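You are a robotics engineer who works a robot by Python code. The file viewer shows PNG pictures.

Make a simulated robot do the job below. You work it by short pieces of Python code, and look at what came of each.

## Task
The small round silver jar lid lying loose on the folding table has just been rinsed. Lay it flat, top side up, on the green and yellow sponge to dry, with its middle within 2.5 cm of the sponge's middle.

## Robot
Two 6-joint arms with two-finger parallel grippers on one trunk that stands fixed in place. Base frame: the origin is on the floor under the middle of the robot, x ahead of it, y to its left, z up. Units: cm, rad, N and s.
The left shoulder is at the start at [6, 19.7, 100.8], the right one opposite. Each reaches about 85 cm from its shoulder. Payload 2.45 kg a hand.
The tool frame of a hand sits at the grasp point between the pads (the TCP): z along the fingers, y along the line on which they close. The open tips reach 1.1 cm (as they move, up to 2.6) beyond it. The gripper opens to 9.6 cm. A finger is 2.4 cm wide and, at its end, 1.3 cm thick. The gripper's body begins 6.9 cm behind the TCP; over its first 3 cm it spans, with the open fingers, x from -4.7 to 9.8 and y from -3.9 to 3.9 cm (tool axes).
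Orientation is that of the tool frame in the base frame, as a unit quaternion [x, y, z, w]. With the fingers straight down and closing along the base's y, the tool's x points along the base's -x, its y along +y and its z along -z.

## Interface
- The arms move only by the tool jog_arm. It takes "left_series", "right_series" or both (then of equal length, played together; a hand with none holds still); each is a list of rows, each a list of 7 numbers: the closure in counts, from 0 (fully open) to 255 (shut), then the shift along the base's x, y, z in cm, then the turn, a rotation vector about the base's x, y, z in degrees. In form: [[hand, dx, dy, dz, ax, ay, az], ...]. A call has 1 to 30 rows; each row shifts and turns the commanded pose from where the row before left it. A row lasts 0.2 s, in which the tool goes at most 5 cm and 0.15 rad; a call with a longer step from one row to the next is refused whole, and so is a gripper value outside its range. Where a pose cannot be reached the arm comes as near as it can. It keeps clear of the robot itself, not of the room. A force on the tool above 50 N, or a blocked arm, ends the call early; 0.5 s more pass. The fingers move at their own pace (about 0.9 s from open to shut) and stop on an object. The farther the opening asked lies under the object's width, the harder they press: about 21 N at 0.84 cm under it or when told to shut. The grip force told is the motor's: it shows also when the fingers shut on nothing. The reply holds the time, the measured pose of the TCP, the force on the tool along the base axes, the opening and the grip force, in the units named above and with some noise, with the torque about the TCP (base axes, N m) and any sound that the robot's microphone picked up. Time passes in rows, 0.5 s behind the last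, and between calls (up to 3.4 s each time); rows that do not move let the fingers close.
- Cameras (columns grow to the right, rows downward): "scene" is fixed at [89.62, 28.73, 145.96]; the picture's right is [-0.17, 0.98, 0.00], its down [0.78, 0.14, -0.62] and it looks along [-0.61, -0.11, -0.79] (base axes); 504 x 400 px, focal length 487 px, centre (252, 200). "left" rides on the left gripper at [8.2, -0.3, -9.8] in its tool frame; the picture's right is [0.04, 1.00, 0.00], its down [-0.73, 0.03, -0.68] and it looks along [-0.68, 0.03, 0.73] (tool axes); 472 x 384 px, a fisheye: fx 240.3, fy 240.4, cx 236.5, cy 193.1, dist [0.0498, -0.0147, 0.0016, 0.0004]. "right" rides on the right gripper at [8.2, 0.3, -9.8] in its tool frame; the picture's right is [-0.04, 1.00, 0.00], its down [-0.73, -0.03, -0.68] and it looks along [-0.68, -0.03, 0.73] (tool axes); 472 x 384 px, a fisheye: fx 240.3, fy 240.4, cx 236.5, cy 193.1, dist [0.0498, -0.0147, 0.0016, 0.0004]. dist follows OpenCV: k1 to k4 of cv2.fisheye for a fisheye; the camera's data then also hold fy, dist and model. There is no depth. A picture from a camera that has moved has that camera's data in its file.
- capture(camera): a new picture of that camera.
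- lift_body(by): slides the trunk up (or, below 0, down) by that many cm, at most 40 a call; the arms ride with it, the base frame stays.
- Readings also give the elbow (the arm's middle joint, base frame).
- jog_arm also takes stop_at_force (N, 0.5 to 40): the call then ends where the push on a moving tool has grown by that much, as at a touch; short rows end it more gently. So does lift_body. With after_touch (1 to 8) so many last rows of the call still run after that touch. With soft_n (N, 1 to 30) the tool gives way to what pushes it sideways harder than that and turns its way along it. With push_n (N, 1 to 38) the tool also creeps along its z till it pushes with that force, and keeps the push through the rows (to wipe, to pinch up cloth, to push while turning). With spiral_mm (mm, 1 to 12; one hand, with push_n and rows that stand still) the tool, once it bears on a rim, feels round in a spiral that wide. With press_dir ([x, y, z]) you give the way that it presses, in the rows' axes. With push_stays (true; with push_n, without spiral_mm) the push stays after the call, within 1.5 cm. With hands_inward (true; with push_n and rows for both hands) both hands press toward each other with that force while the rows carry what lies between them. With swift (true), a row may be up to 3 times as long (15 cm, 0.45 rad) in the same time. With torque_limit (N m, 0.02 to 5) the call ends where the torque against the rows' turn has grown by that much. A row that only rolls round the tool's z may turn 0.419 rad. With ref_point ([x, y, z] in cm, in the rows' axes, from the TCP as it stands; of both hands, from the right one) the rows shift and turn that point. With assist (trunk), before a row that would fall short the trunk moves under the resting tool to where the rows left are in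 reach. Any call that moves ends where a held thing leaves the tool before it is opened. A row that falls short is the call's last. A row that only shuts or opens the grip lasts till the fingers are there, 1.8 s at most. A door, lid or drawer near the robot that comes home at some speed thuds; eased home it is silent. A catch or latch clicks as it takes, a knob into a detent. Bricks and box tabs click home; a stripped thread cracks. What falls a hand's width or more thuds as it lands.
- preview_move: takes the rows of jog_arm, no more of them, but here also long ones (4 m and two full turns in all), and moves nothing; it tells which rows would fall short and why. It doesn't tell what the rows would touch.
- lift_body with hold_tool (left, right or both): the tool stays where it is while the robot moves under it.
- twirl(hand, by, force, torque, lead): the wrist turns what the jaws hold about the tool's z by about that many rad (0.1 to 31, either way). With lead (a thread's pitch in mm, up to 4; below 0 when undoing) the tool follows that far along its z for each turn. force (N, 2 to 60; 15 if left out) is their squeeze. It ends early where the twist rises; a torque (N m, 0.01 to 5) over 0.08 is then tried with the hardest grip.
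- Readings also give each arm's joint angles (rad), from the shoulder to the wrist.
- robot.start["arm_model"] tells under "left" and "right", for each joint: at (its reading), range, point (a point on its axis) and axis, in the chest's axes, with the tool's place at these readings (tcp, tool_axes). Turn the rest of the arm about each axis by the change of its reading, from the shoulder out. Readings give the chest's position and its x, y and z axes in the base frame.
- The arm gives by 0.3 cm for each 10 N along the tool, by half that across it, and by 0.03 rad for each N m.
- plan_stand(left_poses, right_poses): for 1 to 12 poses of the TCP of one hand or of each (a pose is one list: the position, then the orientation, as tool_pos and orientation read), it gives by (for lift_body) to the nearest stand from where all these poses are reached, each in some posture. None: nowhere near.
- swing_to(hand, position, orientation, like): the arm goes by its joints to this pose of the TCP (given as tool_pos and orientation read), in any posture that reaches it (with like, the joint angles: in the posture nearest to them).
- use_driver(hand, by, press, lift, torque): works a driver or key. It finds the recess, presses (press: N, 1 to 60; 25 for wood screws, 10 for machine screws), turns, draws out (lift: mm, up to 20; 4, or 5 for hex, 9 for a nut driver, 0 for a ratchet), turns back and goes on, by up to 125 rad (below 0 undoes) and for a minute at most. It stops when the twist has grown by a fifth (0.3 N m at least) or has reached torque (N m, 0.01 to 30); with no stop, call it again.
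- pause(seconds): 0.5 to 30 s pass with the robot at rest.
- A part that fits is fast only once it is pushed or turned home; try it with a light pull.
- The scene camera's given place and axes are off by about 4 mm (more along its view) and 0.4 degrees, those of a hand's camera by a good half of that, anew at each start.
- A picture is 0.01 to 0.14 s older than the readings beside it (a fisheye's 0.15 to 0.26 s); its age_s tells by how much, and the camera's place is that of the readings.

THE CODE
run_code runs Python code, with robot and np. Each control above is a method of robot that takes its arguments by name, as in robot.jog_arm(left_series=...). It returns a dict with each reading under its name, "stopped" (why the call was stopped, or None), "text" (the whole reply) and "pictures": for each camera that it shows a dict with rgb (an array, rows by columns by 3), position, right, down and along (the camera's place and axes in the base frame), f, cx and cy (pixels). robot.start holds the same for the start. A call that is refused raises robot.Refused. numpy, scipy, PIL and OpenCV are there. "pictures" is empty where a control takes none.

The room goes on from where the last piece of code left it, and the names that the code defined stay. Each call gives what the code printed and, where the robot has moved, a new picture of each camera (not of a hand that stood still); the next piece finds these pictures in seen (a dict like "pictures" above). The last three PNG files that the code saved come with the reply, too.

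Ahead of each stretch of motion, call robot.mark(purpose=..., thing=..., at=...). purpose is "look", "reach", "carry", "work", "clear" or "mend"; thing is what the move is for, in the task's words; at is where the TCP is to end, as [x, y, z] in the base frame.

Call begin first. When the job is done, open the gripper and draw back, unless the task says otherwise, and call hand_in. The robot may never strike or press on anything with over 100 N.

Request:
begin()

```text
The code runs in /workdir/runs/start0.
t: 0.0
left_tool_pos: [30.06, 37.96, 102.83]
left_orientation: [0.0, 1.0, 0.0, 0.0]
left_contact_force: [0.5, -0.1, -0.3]
left_ft_torque: [-0.01, 0.02, 0.0]
left_width: 9.61
left_grasp_force: 0.0
left_joint angles: [0.354, -0.192, 0.0, 2.042, -0.354, 1.187, -0.237]
left_elbow: [3.3, 30.24, 132.74]
right_tool_pos: [50.4, 4.68, 103.33]
right_orientation: [0.0, 1.0, 0.0, 0.0]
right_contact_force: [-0.3, -0.6, -0.4]
right_ft_torque: [-0.03, -0.02, 0.01]
right_width: 9.63
right_grasp_force: 0.0
right_joint angles: [-0.616, 0.789, 0.0, 1.121, -0.286, 1.445, 0.682]
right_elbow: [27.43, -12.8, 125.77]
trunk travel left (down, up): [-48.3, 10.7]
chest position: [0.11, -0.01, 100.6]
chest axes: [[1.0, 0.0, -0.0005], [0.0, 1.0, 0.0], [0.0005, 0.0, 1.0]]
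at 0 s; pictures: scene, right, left
```

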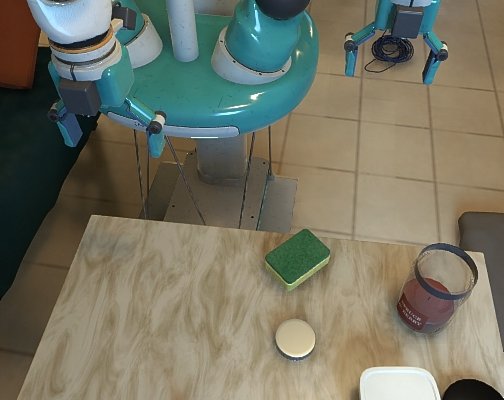

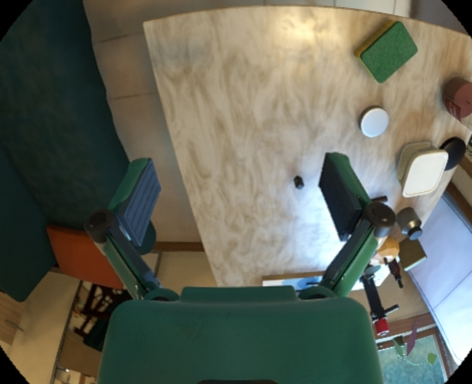

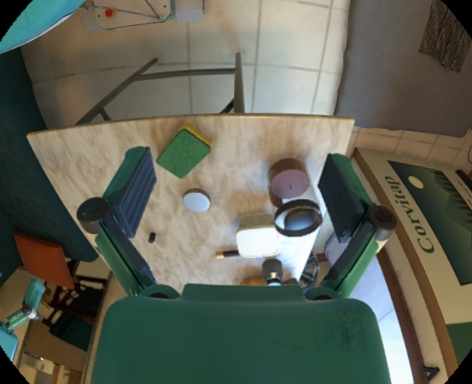

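```python
from PIL import Image
import cv2
S=robot.start
print(S.keys())
for k,p in S['pictures'].items():
    print(k,{a:b for a,b in p.items() if a!='rgb'})
print(S['arm_model'])
def crop(p,box,s,name):
    im=Image.fromarray(np.asarray(p['rgb']).astype(np.uint8)).crop(box)
    im=im.resize((im.width*s,im.height*s),Image.BICUBIC); im.save(name)
P=S['pictures']
crop(P['scene'],(240,215,360,375),7,'a.png')
crop(P['right'],(335,10,435,150),7,'b.png')
crop(P['left'],(140,110,240,220),8,'c.png')
```

```text
dict_keys(['stopped', 'text', 't', 'left_tool_pos', 'left_orientation', 'left_contact_force', 'left_ft_torque', 'left_width', 'left_grasp_force', 'left_joint angles', 'left_elbow', 'right_tool_pos', 'right_orientation', 'right_contact_force', 'right_ft_torque', 'right_width', 'right_grasp_force', 'right_joint angles', 'right_elbow', 'trunk travel left (down, up)', 'chest position', 'chest axes', 'pictures', 'arm_model'])
scene {'position': array([ 89.62,  28.73, 145.96]), 'right': array([-0.1745,  0.9847,  0.    ]), 'down': array([ 0.7753,  0.1374, -0.6164]), 'along': array([-0.607 , -0.1075, -0.7874]), 'f': 486.6, 'cx': 252.0, 'cy': 200.0, 'age_s': 0.044}
right {'position': array([ 42.21,   5.03, 113.16]), 'right': array([4.050e-02, 9.992e-01, 7.000e-04]), 'down': array([ 0.7329, -0.0301,  0.6797]), 'along': array([ 0.6792, -0.027 , -0.7335]), 'f': 240.3, 'cx': 236.5, 'cy': 193.1, 'fy': 240.4, 'dist': array([ 0.0498, -0.0147,  0.0016,  0.0004]), 'model': 'fisheye', 'age_s': 0.161}
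left {'position': array([ 21.88,  37.73, 112.59]), 'right': array([-4.030e-02,  9.992e-01,  6.000e-04]), 'down': array([0.7347, 0.0293, 0.6777]), 'along': array([ 0.6771,  0.0278, -0.7353]), 'f': 240.3, 'cx': 236.5, 'cy': 193.1, 'fy': 240.4, 'dist': array([ 0.0498, -0.0147,  0.0016,  0.0004]), 'model': 'fisheye', 'age_s': 0.219}
{'left': {'at': [0.35378, -0.19129, 0.0, 2.04169, -0.35343, 1.18752, -0.23771], 'range': [[-2.25147, 2.25147], [-1.46608, 2.05949], [0.0, 0.0], [0.03491, 2.56563], [-2.86234, 2.86234], [-2.00713, 2.00713], [-3.00197, 3.00197]], 'point': [[5.96, 14.29, -14.7], [5.95, 19.72, 0.15], [4.16, 22.48, 9.64], [3.24, 30.28, 32.0], [12.39, 33.76, 31.69], [29.88, 37.99, 24.45], [29.88, 37.99, 17.45]], 'axis': [[-0.0004, 0.3429, 0.9394], [-0.3463, 0.8812, -0.3218], [0.0, 0.0, 0.0], [-0.3463, 0.8812, -0.3218], [-0.9018, -0.2182, 0.373], [-0.2354, 0.9719, -0.0006], [-0.0012, 0.0004, 1.0]], 'slides': [False, False, False, False, False, False, False], 'tcp': [29.9, 37.98, 2.29], 'tool_axes': [[-1.0, 0.0, -0.0012], [0.0, 1.0, -0.0004], [0.0012, -0.0004, -1.0]]}, 'right': {'at': [-0.61628, 0.78837, 0.0, 1.12068, -0.28554, 1.44583, 0.6826], 'range': [[-2.25147, 2.25147], [-1.46608, 2.05949], [0.0, 0.0], [0.03491, 2.56563], [-2.86234, 2.86234], [-2.00713, 2.00713], [-3.00197, 3.00197]], 'point': [[5.96, -14.3, -14.7], [5.95, -19.72, 0.15], [11.76, -18.28, 8.22], [27.36, -12.7, 25.17], [35.34, -7.5, 27.42], [50.28, 4.64, 25.0], [50.28, 4.64, 18.0]], 'axis': [[0.0004, 0.3429, -0.9394], [-0.5781, 0.7665, 0.2796], [0.0, 0.0, 0.0], [-0.5781, 0.7665, 0.2796], [0.7699, 0.626, -0.1243], [-0.6309, 0.7759, 0.0], [0.0003, 0.0003, -1.0]], 'slides': [False, False, False, False, False, False, False], 'tcp': [50.28, 4.65, 2.84], 'tool_axes': [[-1.0, -0.0002, -0.0003], [-0.0002, 1.0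, 0.0003], [0.0003, 0.0003, -1.0]]}}
at 0 s; pictures: a.png, b.png, c.png
```

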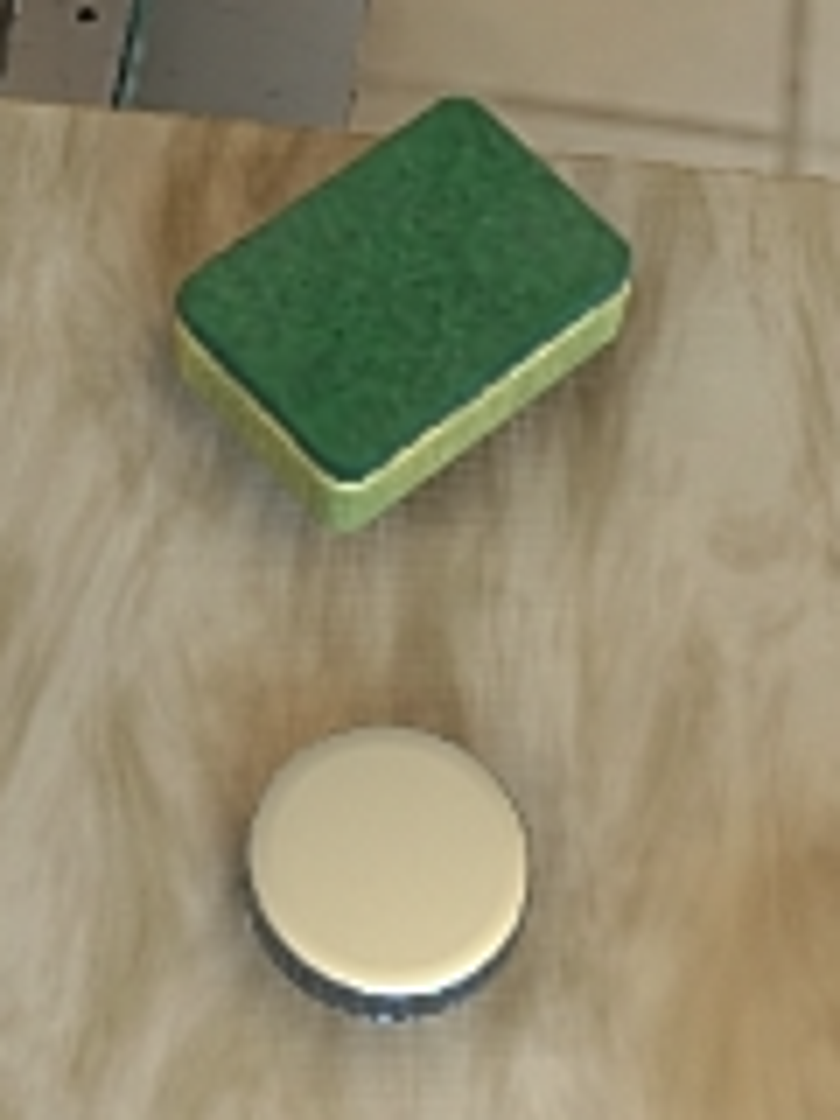

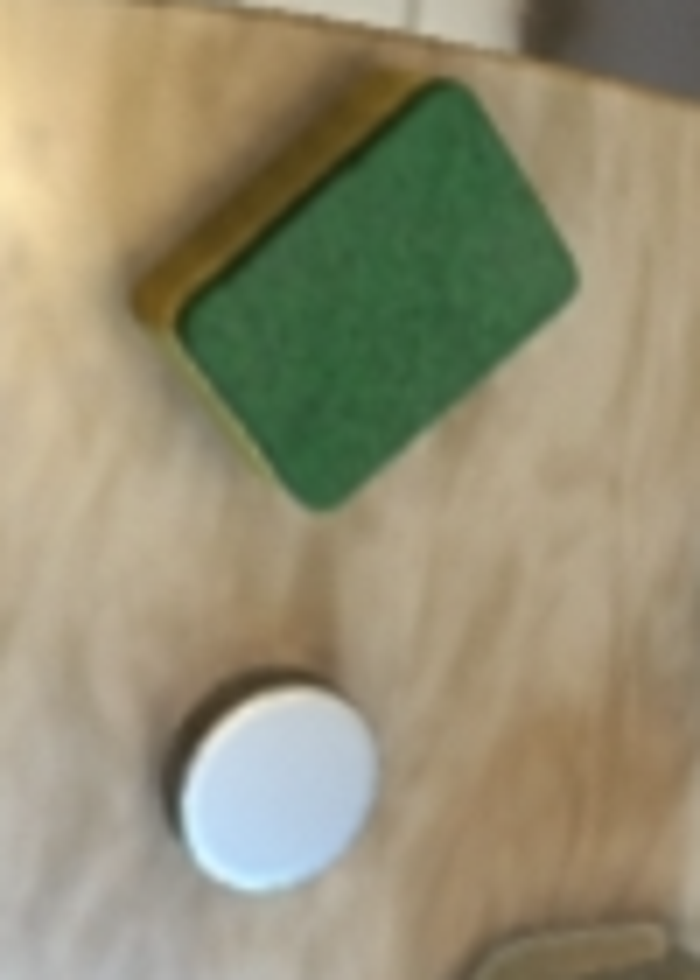

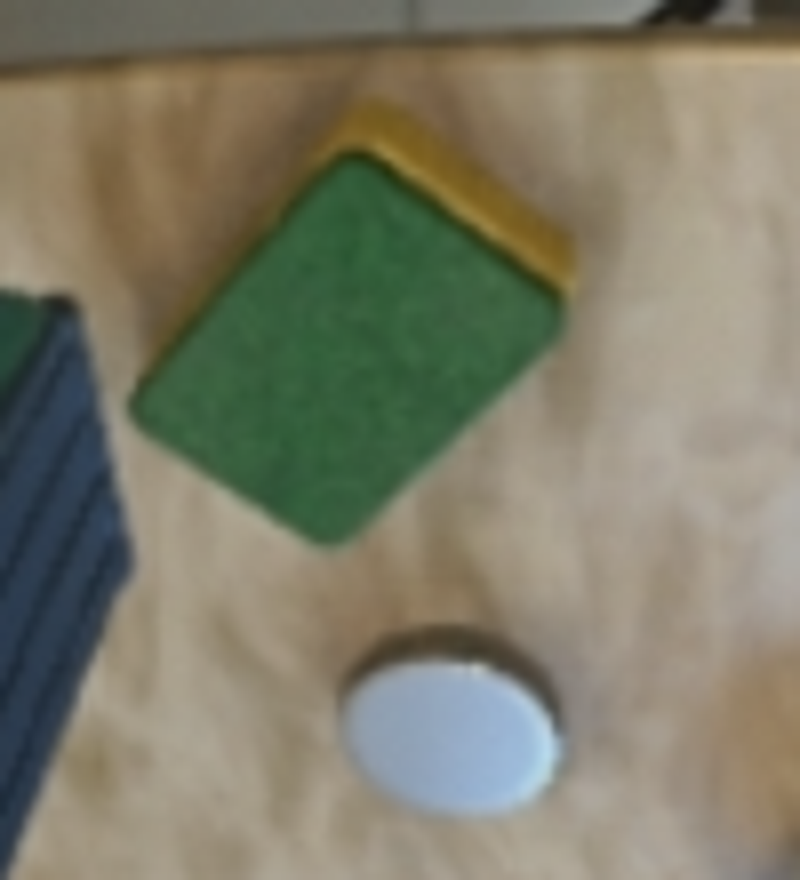

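```python
def ray(p,u,v):
    if p.get('model')=='fisheye':
        K=np.array([[p['f'],0,p['cx']],[0,p['fy'],p['cy']],[0,0,1]])
        x,y=cv2.fisheye.undistortPoints(np.array([[[u,v]]],float),K,np.array(p['dist'],float))[0,0]
    else:
        x,y=(u-p['cx'])/p['f'],(v-p['cy'])/p['f']
    d=x*np.array(p['right'])+y*np.array(p['down'])+np.array(p['along'])
    return np.array(p['position'],float),d/np.linalg.norm(d)
def proj(p,X):
    X=np.atleast_2d(X)-np.array(p['position'])
    c=np.stack([X@p['right'],X@p['down'],X@p['along']],1)
    if p.get('model')=='fisheye':
        r=np.hypot(c[:,0],c[:,1]); th=np.arctan2(r,c[:,2]); k=p['dist']
        td=th*(1+k[0]*th**2+k[1]*th**4+k[2]*th**6+k[3]*th**8)
        return np.stack([p['cx']+p['f']*td*c[:,0]/r,p['cy']+p['fy']*td*c[:,1]/r],1)
    return np.stack([p['cx']+p['f']*c[:,0]/c[:,2],p['cy']+p['f']*c[:,1]/c[:,2]],1)
def tri(rs):
    A=np.zeros((3,3));b=np.zeros(3)
    for o,d in rs:
        M=np.eye(3)-np.outer(d,d);A+=M;b+=M@o
    X=np.linalg.solve(A,b)
    return X,[round(float(np.linalg.norm(np.cross(X-o,d))),2) for o,d in rs]
def onz(p,u,v,z):
    o,d=ray(p,u,v);return o+d*(z-o[2])/d[2]
a=lambda x,y:ray(P['scene'],240+x/7-.5,215+y/7-.5)
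b=lambda x,y:ray(P['right'],335+x/7-.5,10+y/7-.5)
c=lambda x,y:ray(P['left'],140+x/8-.5,110+y/8-.5)
np.set_printoptions(precision=2,suppress=True)
print('lid',tri([a(389,860),b(279,788),c(452,737)]))
cs=[((460,88),(452,70),(352,145)),((643,260),(588,285),(575,312)),((345,485),(320,522),(330,555)),((168,298),(175,322),(122,408))]
C=[]
for i,j,k in cs:
    X,e=tri([a(*i),b(*j),c(*k)]);C.append(X);print(X,e)
C=np.array(C);print(C.mean(0),np.linalg.norm(C-np.roll(C,1,0),axis=1))
print('table corner R',tri([ray(P['scene'],91,214.5),ray(P['right'],143,22),ray(P['left'],27,133)]))
print('table corner L',tri([ray(P['scene'],483,252),ray(P['left'],354,119)]))
for n in P:
    crop(P[n],(0,0,P[n]['rgb'].shape[1],P[n]['rgb'].shape[0]),3,n+'.png')
```

```text
lid (array([59.97, 30.16, 74.94]), [0.17, 0.43, 0.35])
[40.76 29.55 76.76] [0.25, 0.46, 0.34]
[44.91 34.31 76.82] [0.15, 0.51, 0.43]
[52.   28.08 76.78] [0.09, 0.42, 0.38]
[47.75 23.4  76.62] [0.18, 0.43, 0.36]
[46.36 28.83 76.75] [9.31 6.31 9.44 6.32]
table corner R (array([42.09, -9.91, 72.69]), [0.38, 0.49, 0.31])
table corner L (array([38.2 , 60.39, 73.61]), [0.1, 0.1])
at 0 s; pictures: scene.png, right.png, left.png
```

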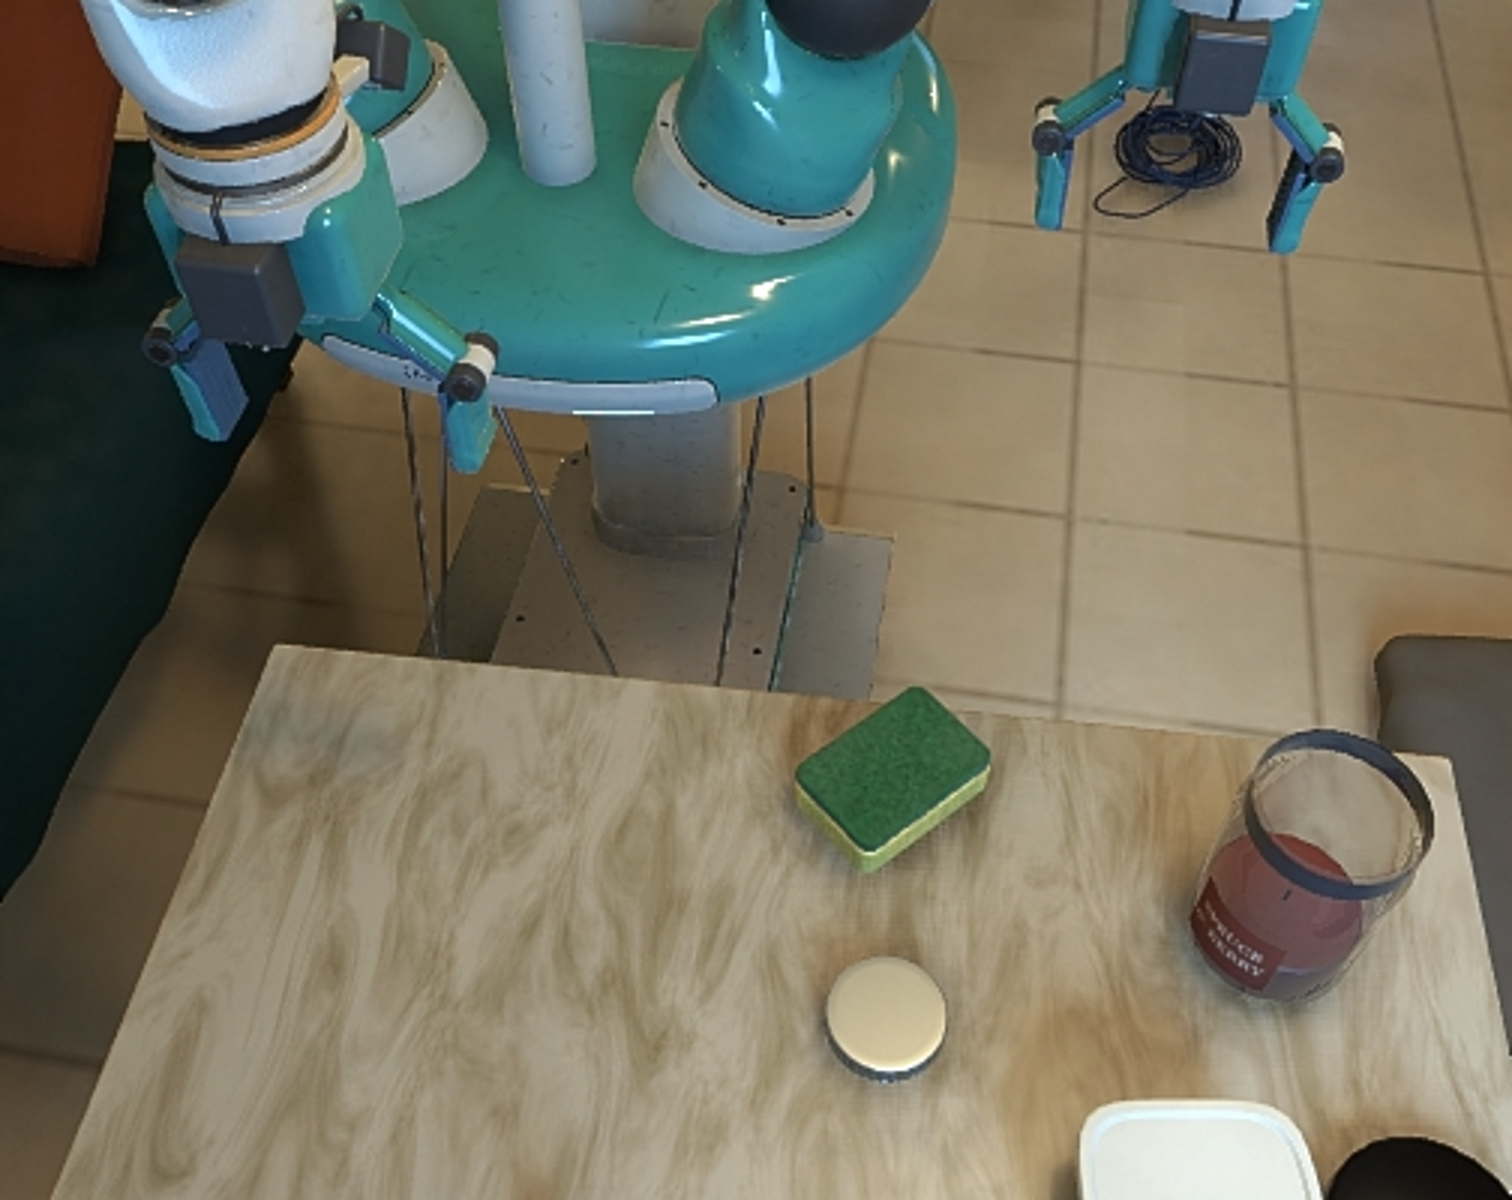

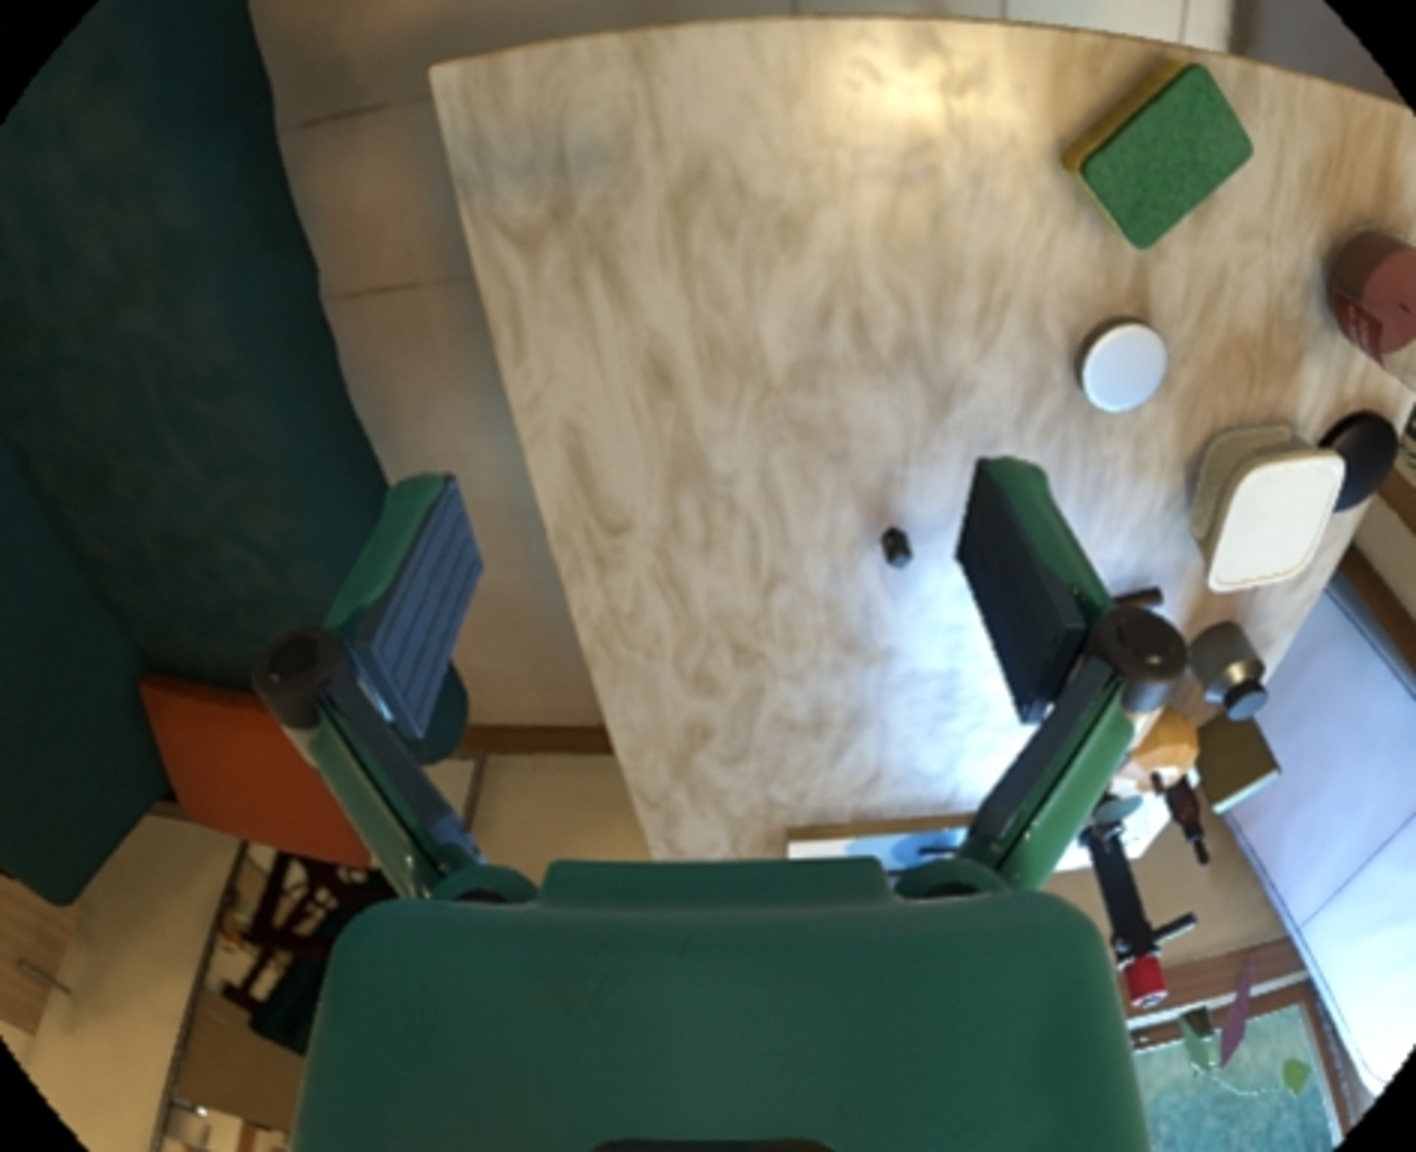

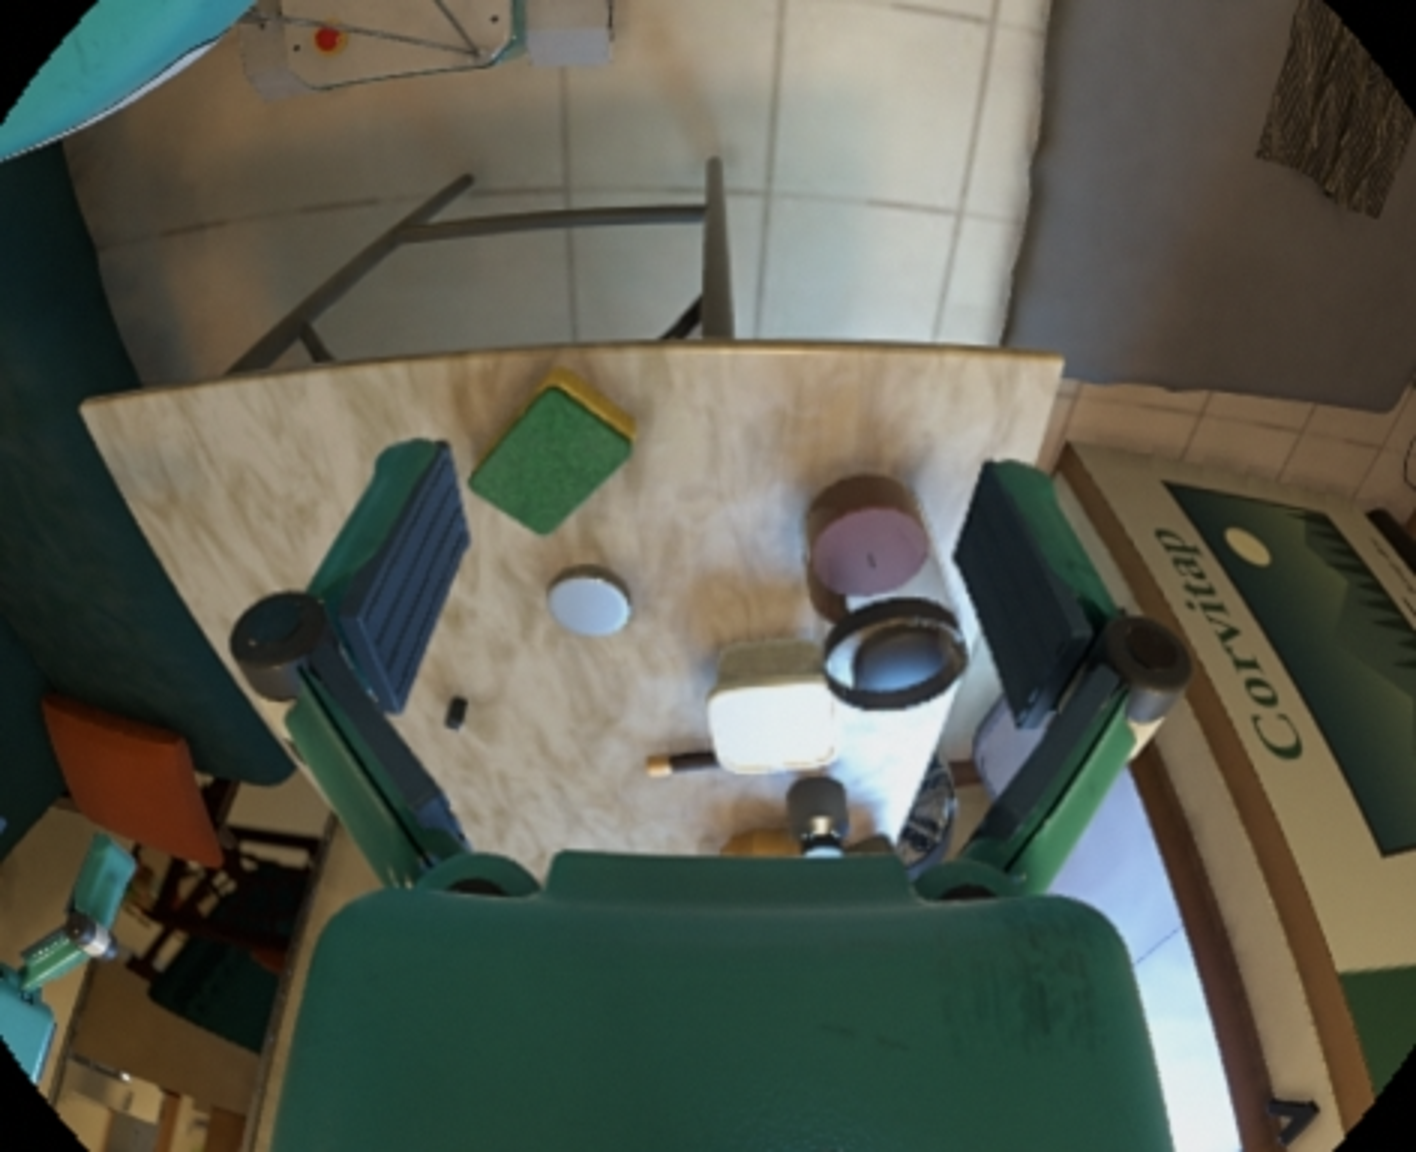

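```python
s=P['scene']
L=onz(s,240+250/7-.5,215+860/7-.5,74.9);R=onz(s,240+528/7-.5,215+860/7-.5,74.9);print('diam',np.linalg.norm(L-R))
print('candle rim',tri([ray(s,1340/3,813/3),ray(P['left'],895/3,655/3)]))
print('box top',tri([ray(P['right'],1275/3,520/3),ray(P['left'],775/3,727/3)]))
print('box corner',tri([ray(P['right'],1245/3,470/3),ray(P['left'],713/3,692/3),ray(s,1092/3,1110/3)]))
q=[0,1,0,0]
print(robot.plan_stand(left_poses=[[60,30.2,84]+q,[60,30.2,75.8]+q,[46.4,28.8,79]+q,[46.4,28.8,90]+q]))
r=robot.preview_move(left_series=[[40,29.9,-7.8,-18.8,0,0,0],[40,0,0,-8.2,0,0,0],[120,0,0,7,0,0,0],[120,-13.6,-1.4,0,0,0,0],[120,0,0,-4,0,0,0],[40,0,0,12,0,0,0]])
print(r['text'])
```

```text
diam 6.032751034922447
candle rim (array([51.38, 49.44, 86.4 ]), [0.09, 0.09])
box top (array([69.59, 45.08, 78.63]), [0.32, 0.32])
box corner (array([64.77, 39.74, 79.04]), [0.51, 0.37, 0.27])
{'stopped': None, 'text': 'by: 0.0', 'by': 0.0, 'pictures': {}}
every row is in reach
at 0 s; pictures: scene
```

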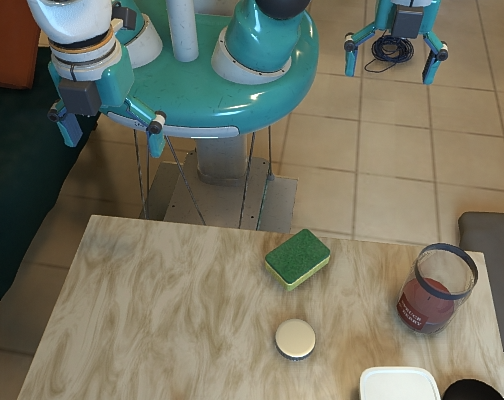

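```python
def bez(pts,n,ease=True):
    pts=np.array(pts,float)
    def B(t):
        q=pts.copy()
        while len(q)>1:q=q[:-1]*(1-t)+q[1:]*t
        return q[0]
    D=np.array([B(t) for t in np.linspace(0,1,400)])
    sl=np.r_[0,np.cumsum(np.linalg.norm(np.diff(D,axis=0),axis=1))]
    u=np.linspace(0,1,n+1)
    if ease:u=0.5-0.5*np.cos(np.pi*u)
    return np.stack([np.interp(u*sl[-1],sl,D[:,i]) for i in range(3)],1)
def rows(path,g):
    d=np.diff(path,axis=0); g=np.broadcast_to(g,len(d))
    return [[int(round(gi)),*map(float,di),0,0,0] for gi,di in zip(g,d)]
p0=np.array(S['left_tool_pos']);p1=np.array([60,30.2,83.])
robot.mark(purpose='reach',thing='silver jar lid',at=[60,30.2,76])
path=bez([p0,[55,30.5,98],p1],14)
r=robot.jog_arm(left_series=rows(path,np.minimum(35,np.arange(1,15)*9)))
print(r['text'])
```

```text
t: 3.8
left_tool_pos: [59.8, 30.25, 83.21]
left_orientation: [0.0, 1.0, 0.0, -0.001]
left_contact_force: [0.2, -0.4, 0.1]
left_ft_torque: [0.0, 0.04, -0.03]
left_width: 8.28
left_grasp_force: 0.0
left_joint angles: [0.152, 0.869, 0.0, 1.215, -0.403, 1.04, 0.052]
left_elbow: [33.5, 30.05, 116.95]
right_tool_pos: [50.54, 4.67, 103.17]
right_orientation: [0.0, 1.0, 0.0, -0.001]
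right_contact_force: [1.1, -0.3, -0.4]
right_ft_torque: [-0.01, 0.0, 0.01]
right_width: 9.63
right_grasp_force: 0.1
right_joint angles: [-0.616, 0.791, 0.0, 1.117, -0.286, 1.447, 0.681]
right_elbow: [27.67, -12.78, 125.65]
left joints allow a turn about the tool's z of: [2.967, -2.967]
trunk travel left (down, up): [-48.3, 10.7]
chest position: [0.13, -0.01, 100.6]
chest axes: [[1.0, 0.0, -0.0007], [0.0, 1.0, 0.0], [0.0007, 0.0, 1.0]]
at 4 s; pictures: scene, left
```

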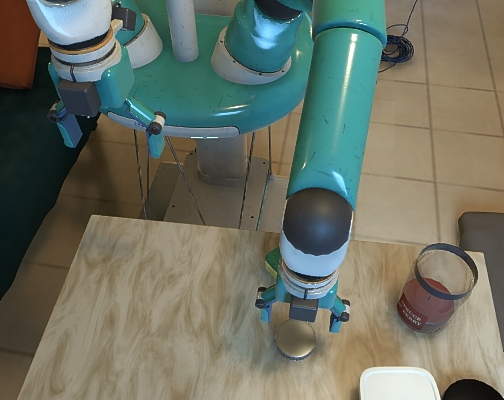

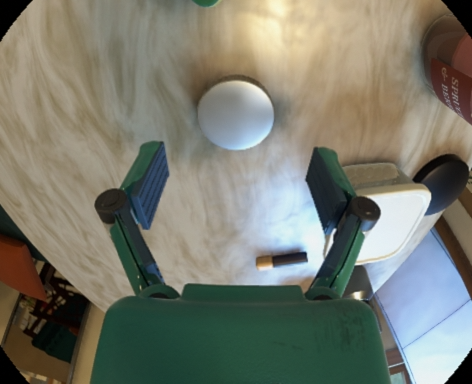

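```python
rr=robot.capture(camera='left');print(rr['text'])
H=rr['pictures']['left'];print({a:b for a,b in H.items() if a!='rgb'})
crop(H,(186,62,286,162),9,'a.png')
crop(H,(90,120,390,310),4,'b.png')
H_scene=seen['scene']
crop(H_scene,(245,260,365,380),8,'c.png')
```

```text
taken
{'position': array([51.68, 29.88, 93.04]), 'right': array([-0.04,  1.  ,  0.  ]), 'down': array([0.73, 0.03, 0.68]), 'along': array([ 0.68,  0.03, -0.73]), 'f': 240.3, 'cx': 236.5, 'cy': 193.1, 'fy': 240.4, 'dist': array([ 0.05, -0.01,  0.  ,  0.  ]), 'model': 'fisheye', 'age_s': 0.215}
at 4 s; pictures: a.png, b.png, c.png
```

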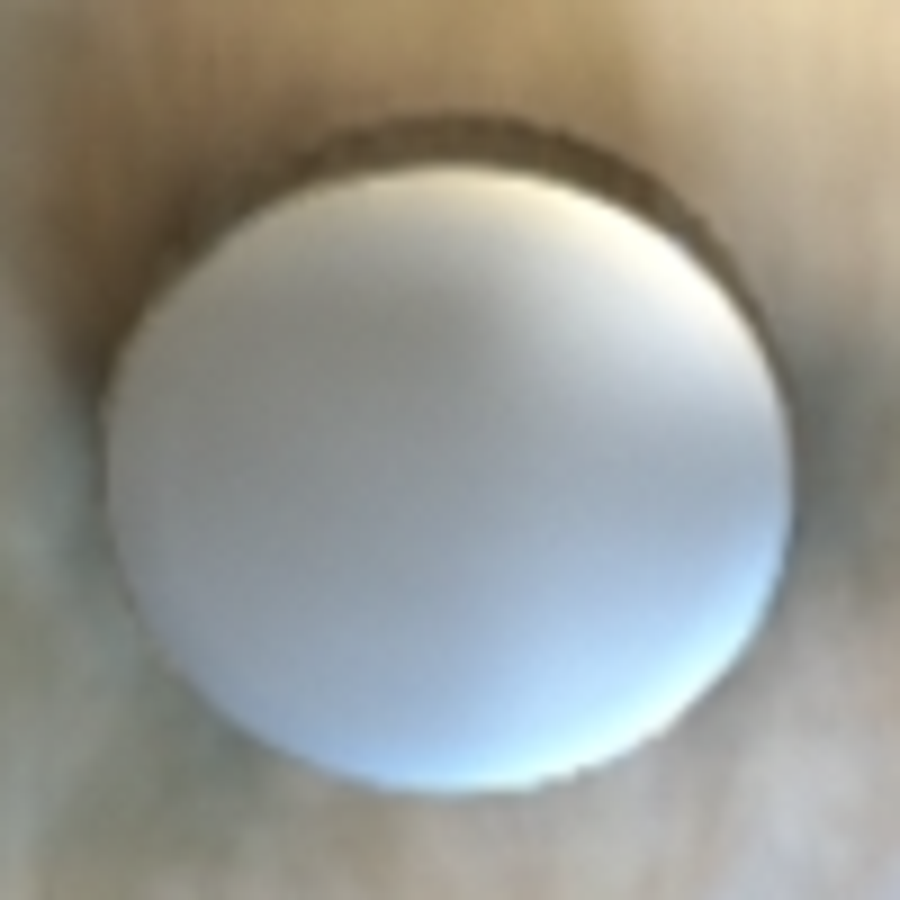

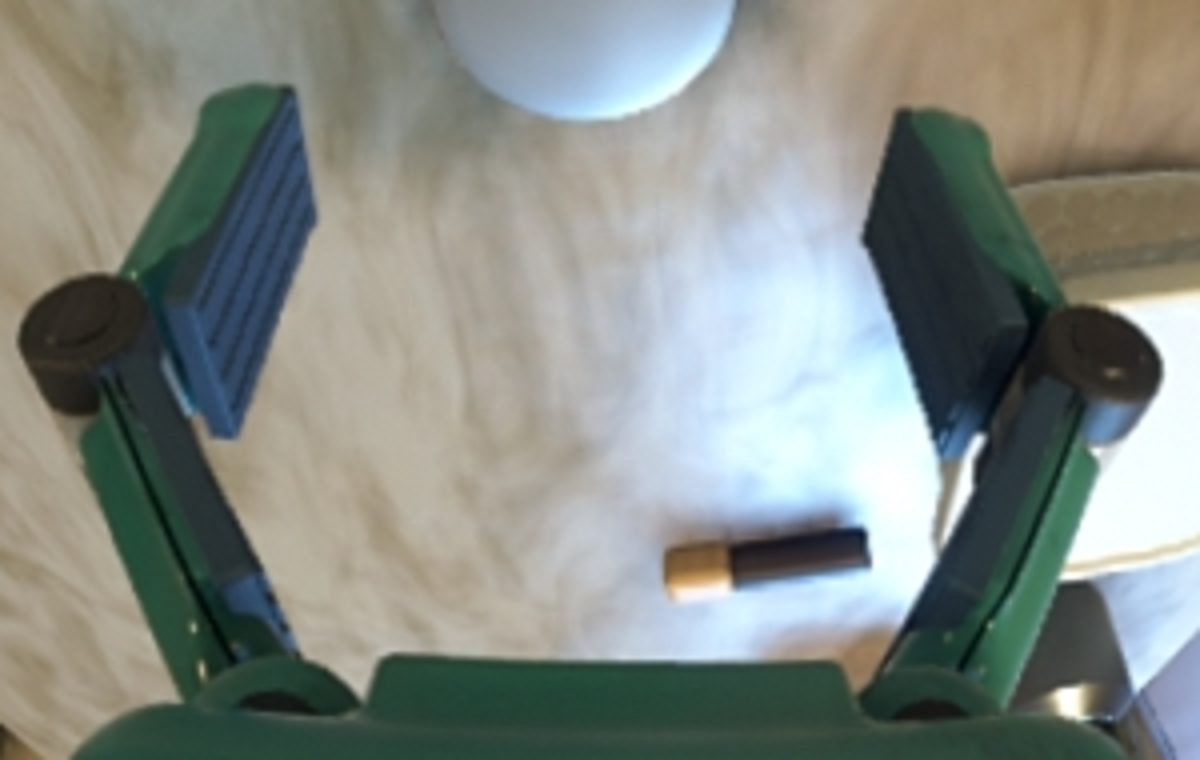

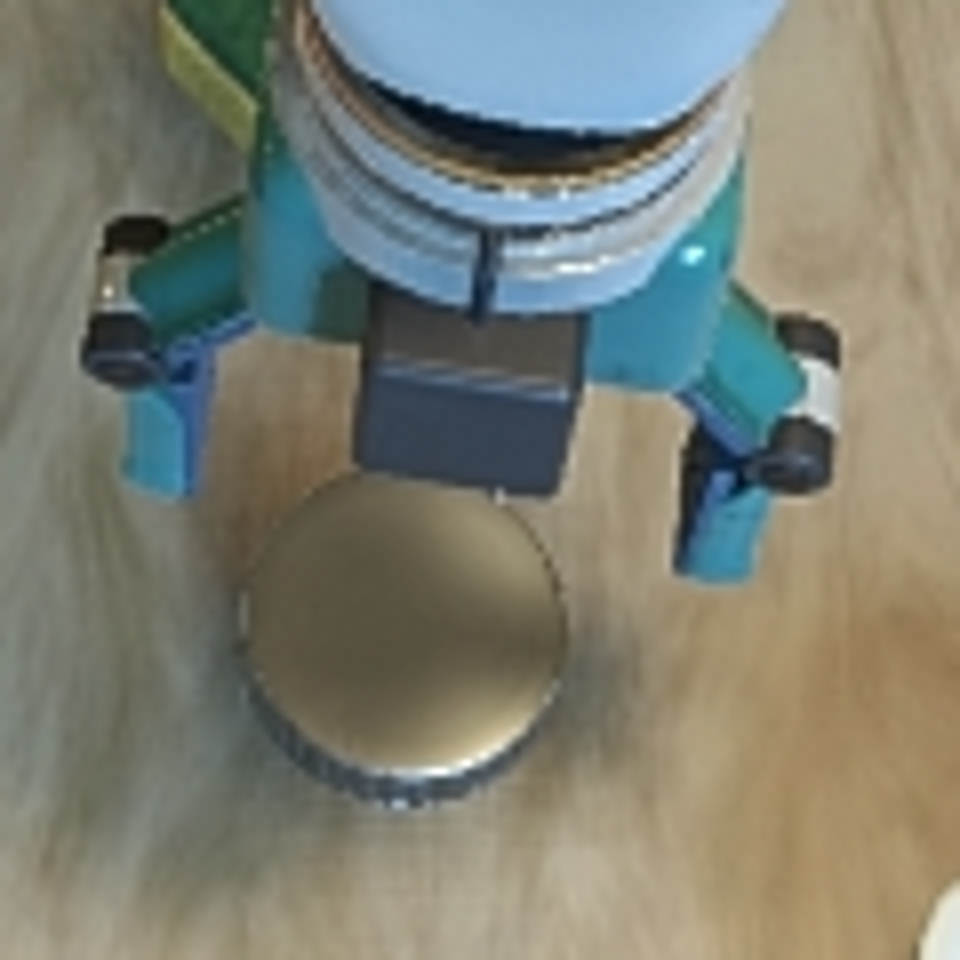

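```python
from scipy.optimize import least_squares
rim=[(450,163),(600,197),(720,285),(780,400),(793,490),(760,622),(670,725),(560,780),(450,795),(330,775),(220,712),(140,610),(105,480),(130,345),(220,245),(330,183)]
def circ(Q):
    f=least_squares(lambda c:np.hypot(Q[:,0]-c[0],Q[:,1]-c[1])-c[2],[*Q[:,:2].mean(0),3]);return f.x,f.fun.std()
for z in (74,74.5,75,75.5):
    Q=np.array([onz(H,186+x/9-.5,62+y/9-.5,z) for x,y in rim]);cc,e=circ(Q)
    o,d=ray(H,186+450/9-.5,62+113/9-.5);t=(cc[0]-cc[2]-o[0])/d[0]
    print(z,cc,round(e,3),'bottom',o+t*d,'start left',onz(P['left'],140+452/8-.5,110+737/8-.5,z),'scene',onz(s,240+389/7-.5,215+860/7-.5,z),'right',onz(P['right'],335+279/7-.5,10+788/7-.5,z))
# fingertips
tcp=np.array(r['left_tool_pos'])
for (x,y),sg in (((293,86),-1),((317,220),-1),((899,108),1),((863,238),1)):
    o,d=ray(H,90+x/4-.5,120+y/4-.5);t=(tcp[1]+sg*4.14-o[1])/d[1];print(o+t*d-tcp)
tcp0=np.array(S['left_tool_pos'])
for (x,y),sg in (((447,441),-1),((470,542),-1),((985,462),1),((954,556),1)):
    o,d=ray(P['left'],x/3-.5,y/3-.5);t=(tcp0[1]+sg*4.8-o[1])/d[1];print(o+t*d-tcp0)
```

```text
74 [60.45 30.16  3.3 ] 0.029 bottom [57.15 30.03 72.16] start left [60.42 30.08 74.  ] scene [59.41 30.11 74.  ] right [60.89 30.94 74.  ]
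74.5 [60.22 30.15  3.22] 0.028 bottom [57.01 30.03 72.71] start left [59.92 30.18 74.5 ] scene [59.62 30.1  74.5 ] right [60.66 30.61 74.5 ]
75 [59.99 30.14  3.13] 0.027 bottom [56.86 30.02 73.25] start left [59.42 30.28 75.  ] scene [59.83 30.09 75.  ] right [60.42 30.27 75.  ]
75.5 [59.76 30.14  3.04] 0.027 bottom [56.72 30.02 73.8 ] start left [58.92 30.38 75.5 ] scene [60.04 30.08 75.5 ] right [60.18 29.94 75.5 ]
[-1.48 -4.14 -1.4 ]
[ 0.93 -4.14 -1.47]
[-1.64  4.14 -1.11]
[ 0.67  4.14 -1.12]
[-1.35 -4.8  -1.24]
[ 1.13 -4.8  -1.31]
[-1.82  4.8  -0.4 ]
[ 0.36  4.8  -0.42]
at 4 s; pictures: none, as the robot has not moved
```

```python
p0=np.array(r['left_tool_pos']);p1=np.array([60.15,30.15,75.8])
robot.mark(purpose='reach',thing='silver jar lid',at=p1.tolist())
path=bez([p0,[60.15,30.15,80],p1],10)
r=robot.jog_arm(left_series=rows(path,35),stop_at_force=5)
print(r['text'])
```

```text
t: 7.3
left_tool_pos: [60.14, 30.15, 75.72]
left_orientation: [0.0, 1.0, 0.0, -0.001]
left_contact_force: [-0.2, 0.5, -0.2]
left_ft_torque: [0.02, -0.02, -0.01]
left_width: 8.28
left_grasp_force: 0.3
left_joint angles: [0.195, 1.005, 0.0, 1.201, -0.438, 0.915, 0.072]
left_elbow: [35.75, 30.34, 112.92]
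right_tool_pos: [50.54, 4.66, 103.18]
right_orientation: [0.0, 1.0, 0.0, -0.001]
right_contact_force: [0.8, 0.5, -0.2]
right_ft_torque: [-0.02, -0.02, 0.0]
right_width: 9.63
right_grasp_force: 0.0
right_joint angles: [-0.616, 0.791, 0.0, 1.119, -0.286, 1.447, 0.682]
right_elbow: [27.67, -12.78, 125.65]
left joints allow a turn about the tool's z of: [2.967, -2.793]
trunk travel left (down, up): [-48.3, 10.7]
chest position: [0.13, -0.02, 100.61]
chest axes: [[1.0, 0.0, -0.0007], [0.0, 1.0, 0.0001], [0.0007, -0.0001, 1.0]]
at 7 s; pictures: scene, left
```

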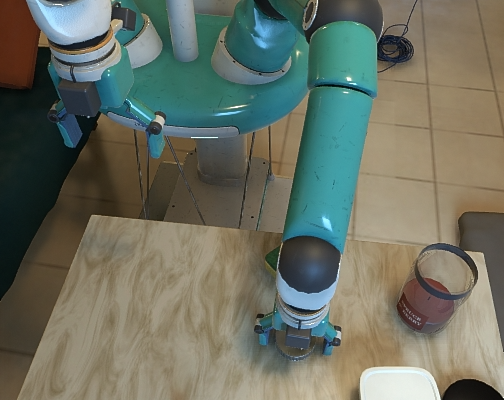

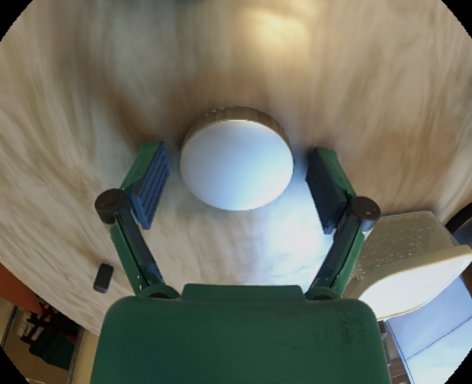

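```python
G=seen['left'];crop(G,(136,95,346,225),6,'a.png')
for z in (74,74.5,75,75.5):
    Q=np.array([onz(G,x,y,z) for x,y in [(236,119.5),(293.5,166),(236,210),(180,164)]]);cc,e=circ(Q)
    o,d=ray(G,236,106);t=(cc[0]-cc[2]-o[0])/d[0]
    print(z,cc,e,o+t*d)
```

```text
74 [60.9  30.23  3.44] 0.018287671540309542 [57.46 30.04 72.18]
74.5 [60.52 30.22  3.29] 0.017498729713724126 [57.22 30.04 72.76]
75 [60.13 30.2   3.14] 0.016709787887134155 [56.99 30.03 73.34]
75.5 [59.75 30.18  3.  ] 0.015920846060548246 [56.76 30.02 73.91]
at 7 s; pictures: a.png
```

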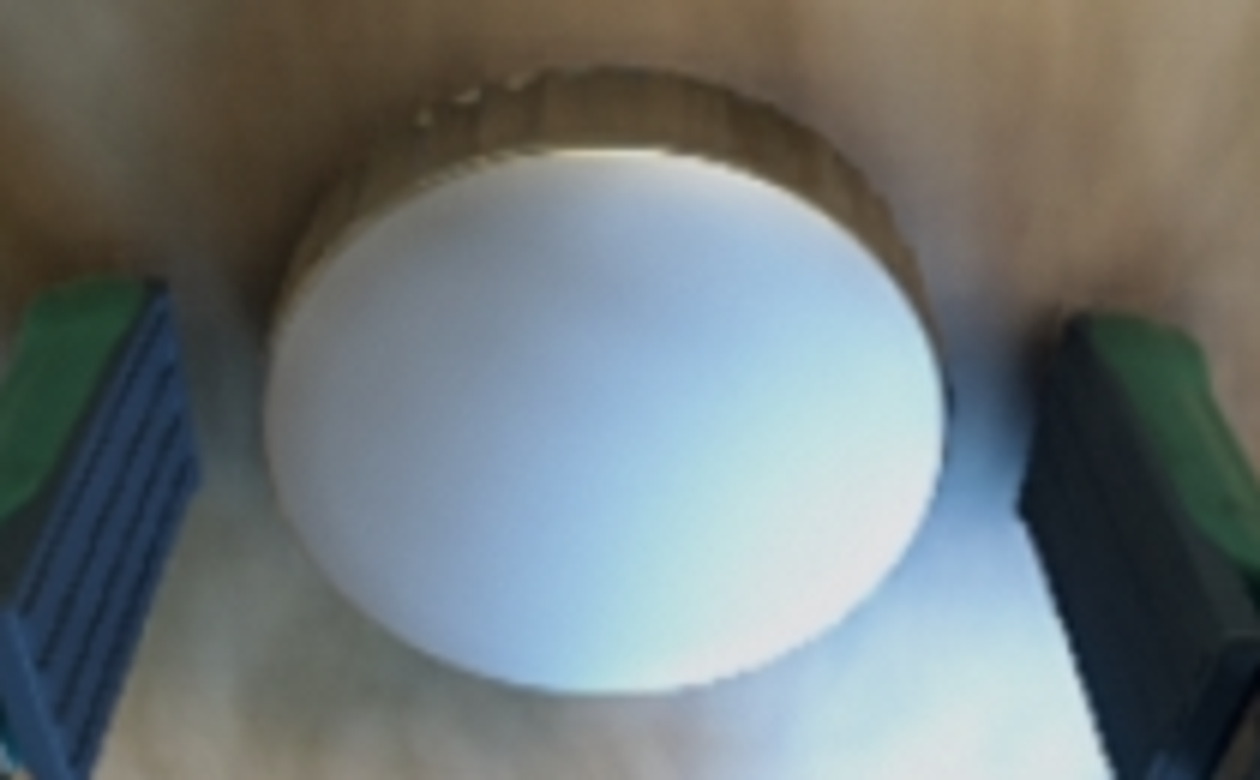

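```python
r=robot.jog_arm(left_series=[[120,0,0,0,0,0,0]])
print(r['text'])
```

```text
t: 8.6
left_tool_pos: [60.23, 30.18, 76.33]
left_orientation: [-0.002, 1.0, 0.0, 0.003]
left_contact_force: [-0.8, -0.3, 12.5]
left_mean force: [-0.28, -0.4, 7.99]
left_ft_torque: [-0.06, 0.18, -0.04]
left_width: 6.04
left_grasp_force: 15.2
left_joint angles: [0.192, 0.993, 0.0, 1.204, -0.436, 0.918, 0.073]
left_elbow: [35.46, 30.49, 113.17]
right_tool_pos: [50.42, 4.57, 103.21]
right_orientation: [0.0, 1.0, 0.0, 0.0]
right_contact_force: [0.3, -0.5, 0.4]
right_mean force: [-0.03, 0.15, -0.12]
right_ft_torque: [-0.01, 0.0, 0.0]
right_width: 9.63
right_grasp_force: 0.0
right_joint angles: [-0.616, 0.791, 0.0, 1.119, -0.286, 1.445, 0.682]
right_elbow: [27.67, -12.78, 125.65]
left joints allow a turn about the tool's z of: [2.967, -2.793]
trunk travel left (down, up): [-48.3, 10.7]
chest position: [-0.05, -0.12, 100.67]
chest axes: [[1.0, 0.0, 0.0003], [0.0, 1.0, 0.0005], [-0.0003, -0.0005, 1.0]]
at 9 s; pictures: scene, left
```

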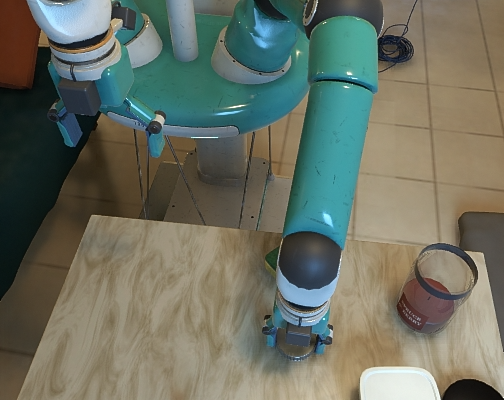

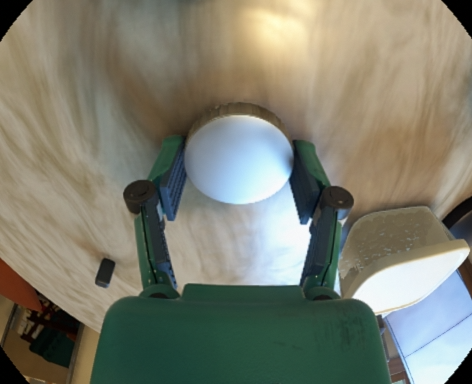

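```python
G2=seen['left']
p0=np.array(r['left_tool_pos']);p1=np.array([46.55,28.85,82.6])
robot.mark(purpose='carry',thing='silver jar lid',at=[46.55,28.85,79.5])
path=bez([p0,[60.4,30.2,86],[50,29.2,86.5],p1],12)
print(path)
r=robot.jog_arm(left_series=rows(path,120))
print(r['text'])
```

```text
[[60.23 30.18 76.33]
 [60.23 30.18 76.66]
 [60.18 30.18 77.64]
 [59.93 30.15 79.18]
 [59.2  30.08 81.07]
 [57.76 29.94 82.92]
 [55.62 29.74 84.25]
 [53.18 29.5  84.84]
 [50.83 29.27 84.76]
 [48.89 29.08 84.21]
 [47.53 28.95 83.47]
 [46.78 28.87 82.84]
 [46.55 28.85 82.6 ]]
t: 11.5
left_tool_pos: [46.44, 28.71, 82.01]
left_orientation: [-0.002, 1.0, 0.0, -0.001]
left_contact_force: [-0.3, 0.2, -0.1]
left_ft_torque: [-0.01, 0.05, 0.02]
left_width: 6.04
left_grasp_force: 20.1
left_joint angles: [0.176, 0.557, 0.0, 1.916, -0.562, 0.686, 0.269]
left_elbow: [26.31, 32.16, 124.6]
right_tool_pos: [50.41, 4.65, 103.33]
right_orientation: [0.0, 1.0, 0.0, -0.001]
right_contact_force: [0.6, -0.2, -0.8]
right_ft_torque: [0.02, -0.01, 0.0]
right_width: 9.63
right_grasp_force: 0.0
right_joint angles: [-0.616, 0.791, 0.0, 1.119, -0.286, 1.447, 0.682]
right_elbow: [27.67, -12.78, 125.65]
left joints allow a turn about the tool's z of: [3.142, -2.618]
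trunk travel left (down, up): [-48.3, 10.7]
chest position: [0.14, -0.06, 100.53]
chest axes: [[1.0, 0.0, -0.0007], [0.0, 1.0, 0.0], [0.0007, 0.0, 1.0]]
at 11 s; pictures: scene, left
```

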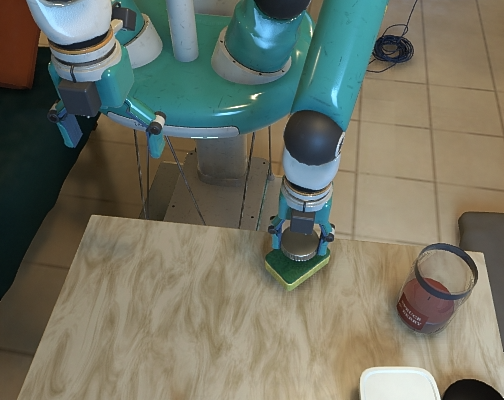

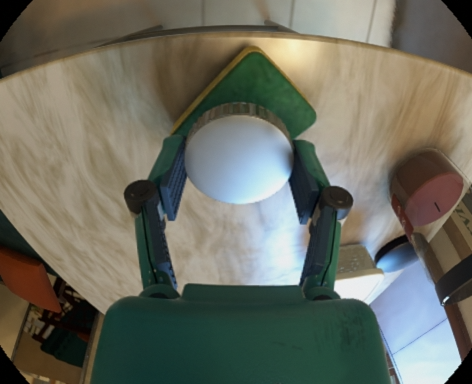

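```python
K=seen['left'];crop(K,(156,35,336,225),5,'a.png');crop(seen['scene'],(255,205,345,300),9,'b.png')
print(proj(K,C))
print(onz(K,254,50,76.8),onz(K,318,117,76.8),C[:2])
for z in (80.5,80.75,81):
    Q=np.array([onz(K,x,y,z) for x,y in [(238,115),(293.5,160),(239,203.5),(184.5,158)]]);print(z,circ(Q))
```

```text
[[254.23  49.41]
 [317.84 117.22]
 [225.7  190.09]
 [164.38 144.69]]
[40.8  29.54 76.8 ] [44.9  34.32 76.8 ] [[40.76 29.55 76.76]
 [44.91 34.31 76.82]]
80.5 (array([46.66, 28.9 ,  3.17]), np.float64(0.014663693711000977))
80.75 (array([46.48, 28.89,  3.1 ]), np.float64(0.014339848885228473))
81 (array([46.3 , 28.88,  3.03]), np.float64(0.014016004059455928))
at 11 s; pictures: a.png, b.png
```

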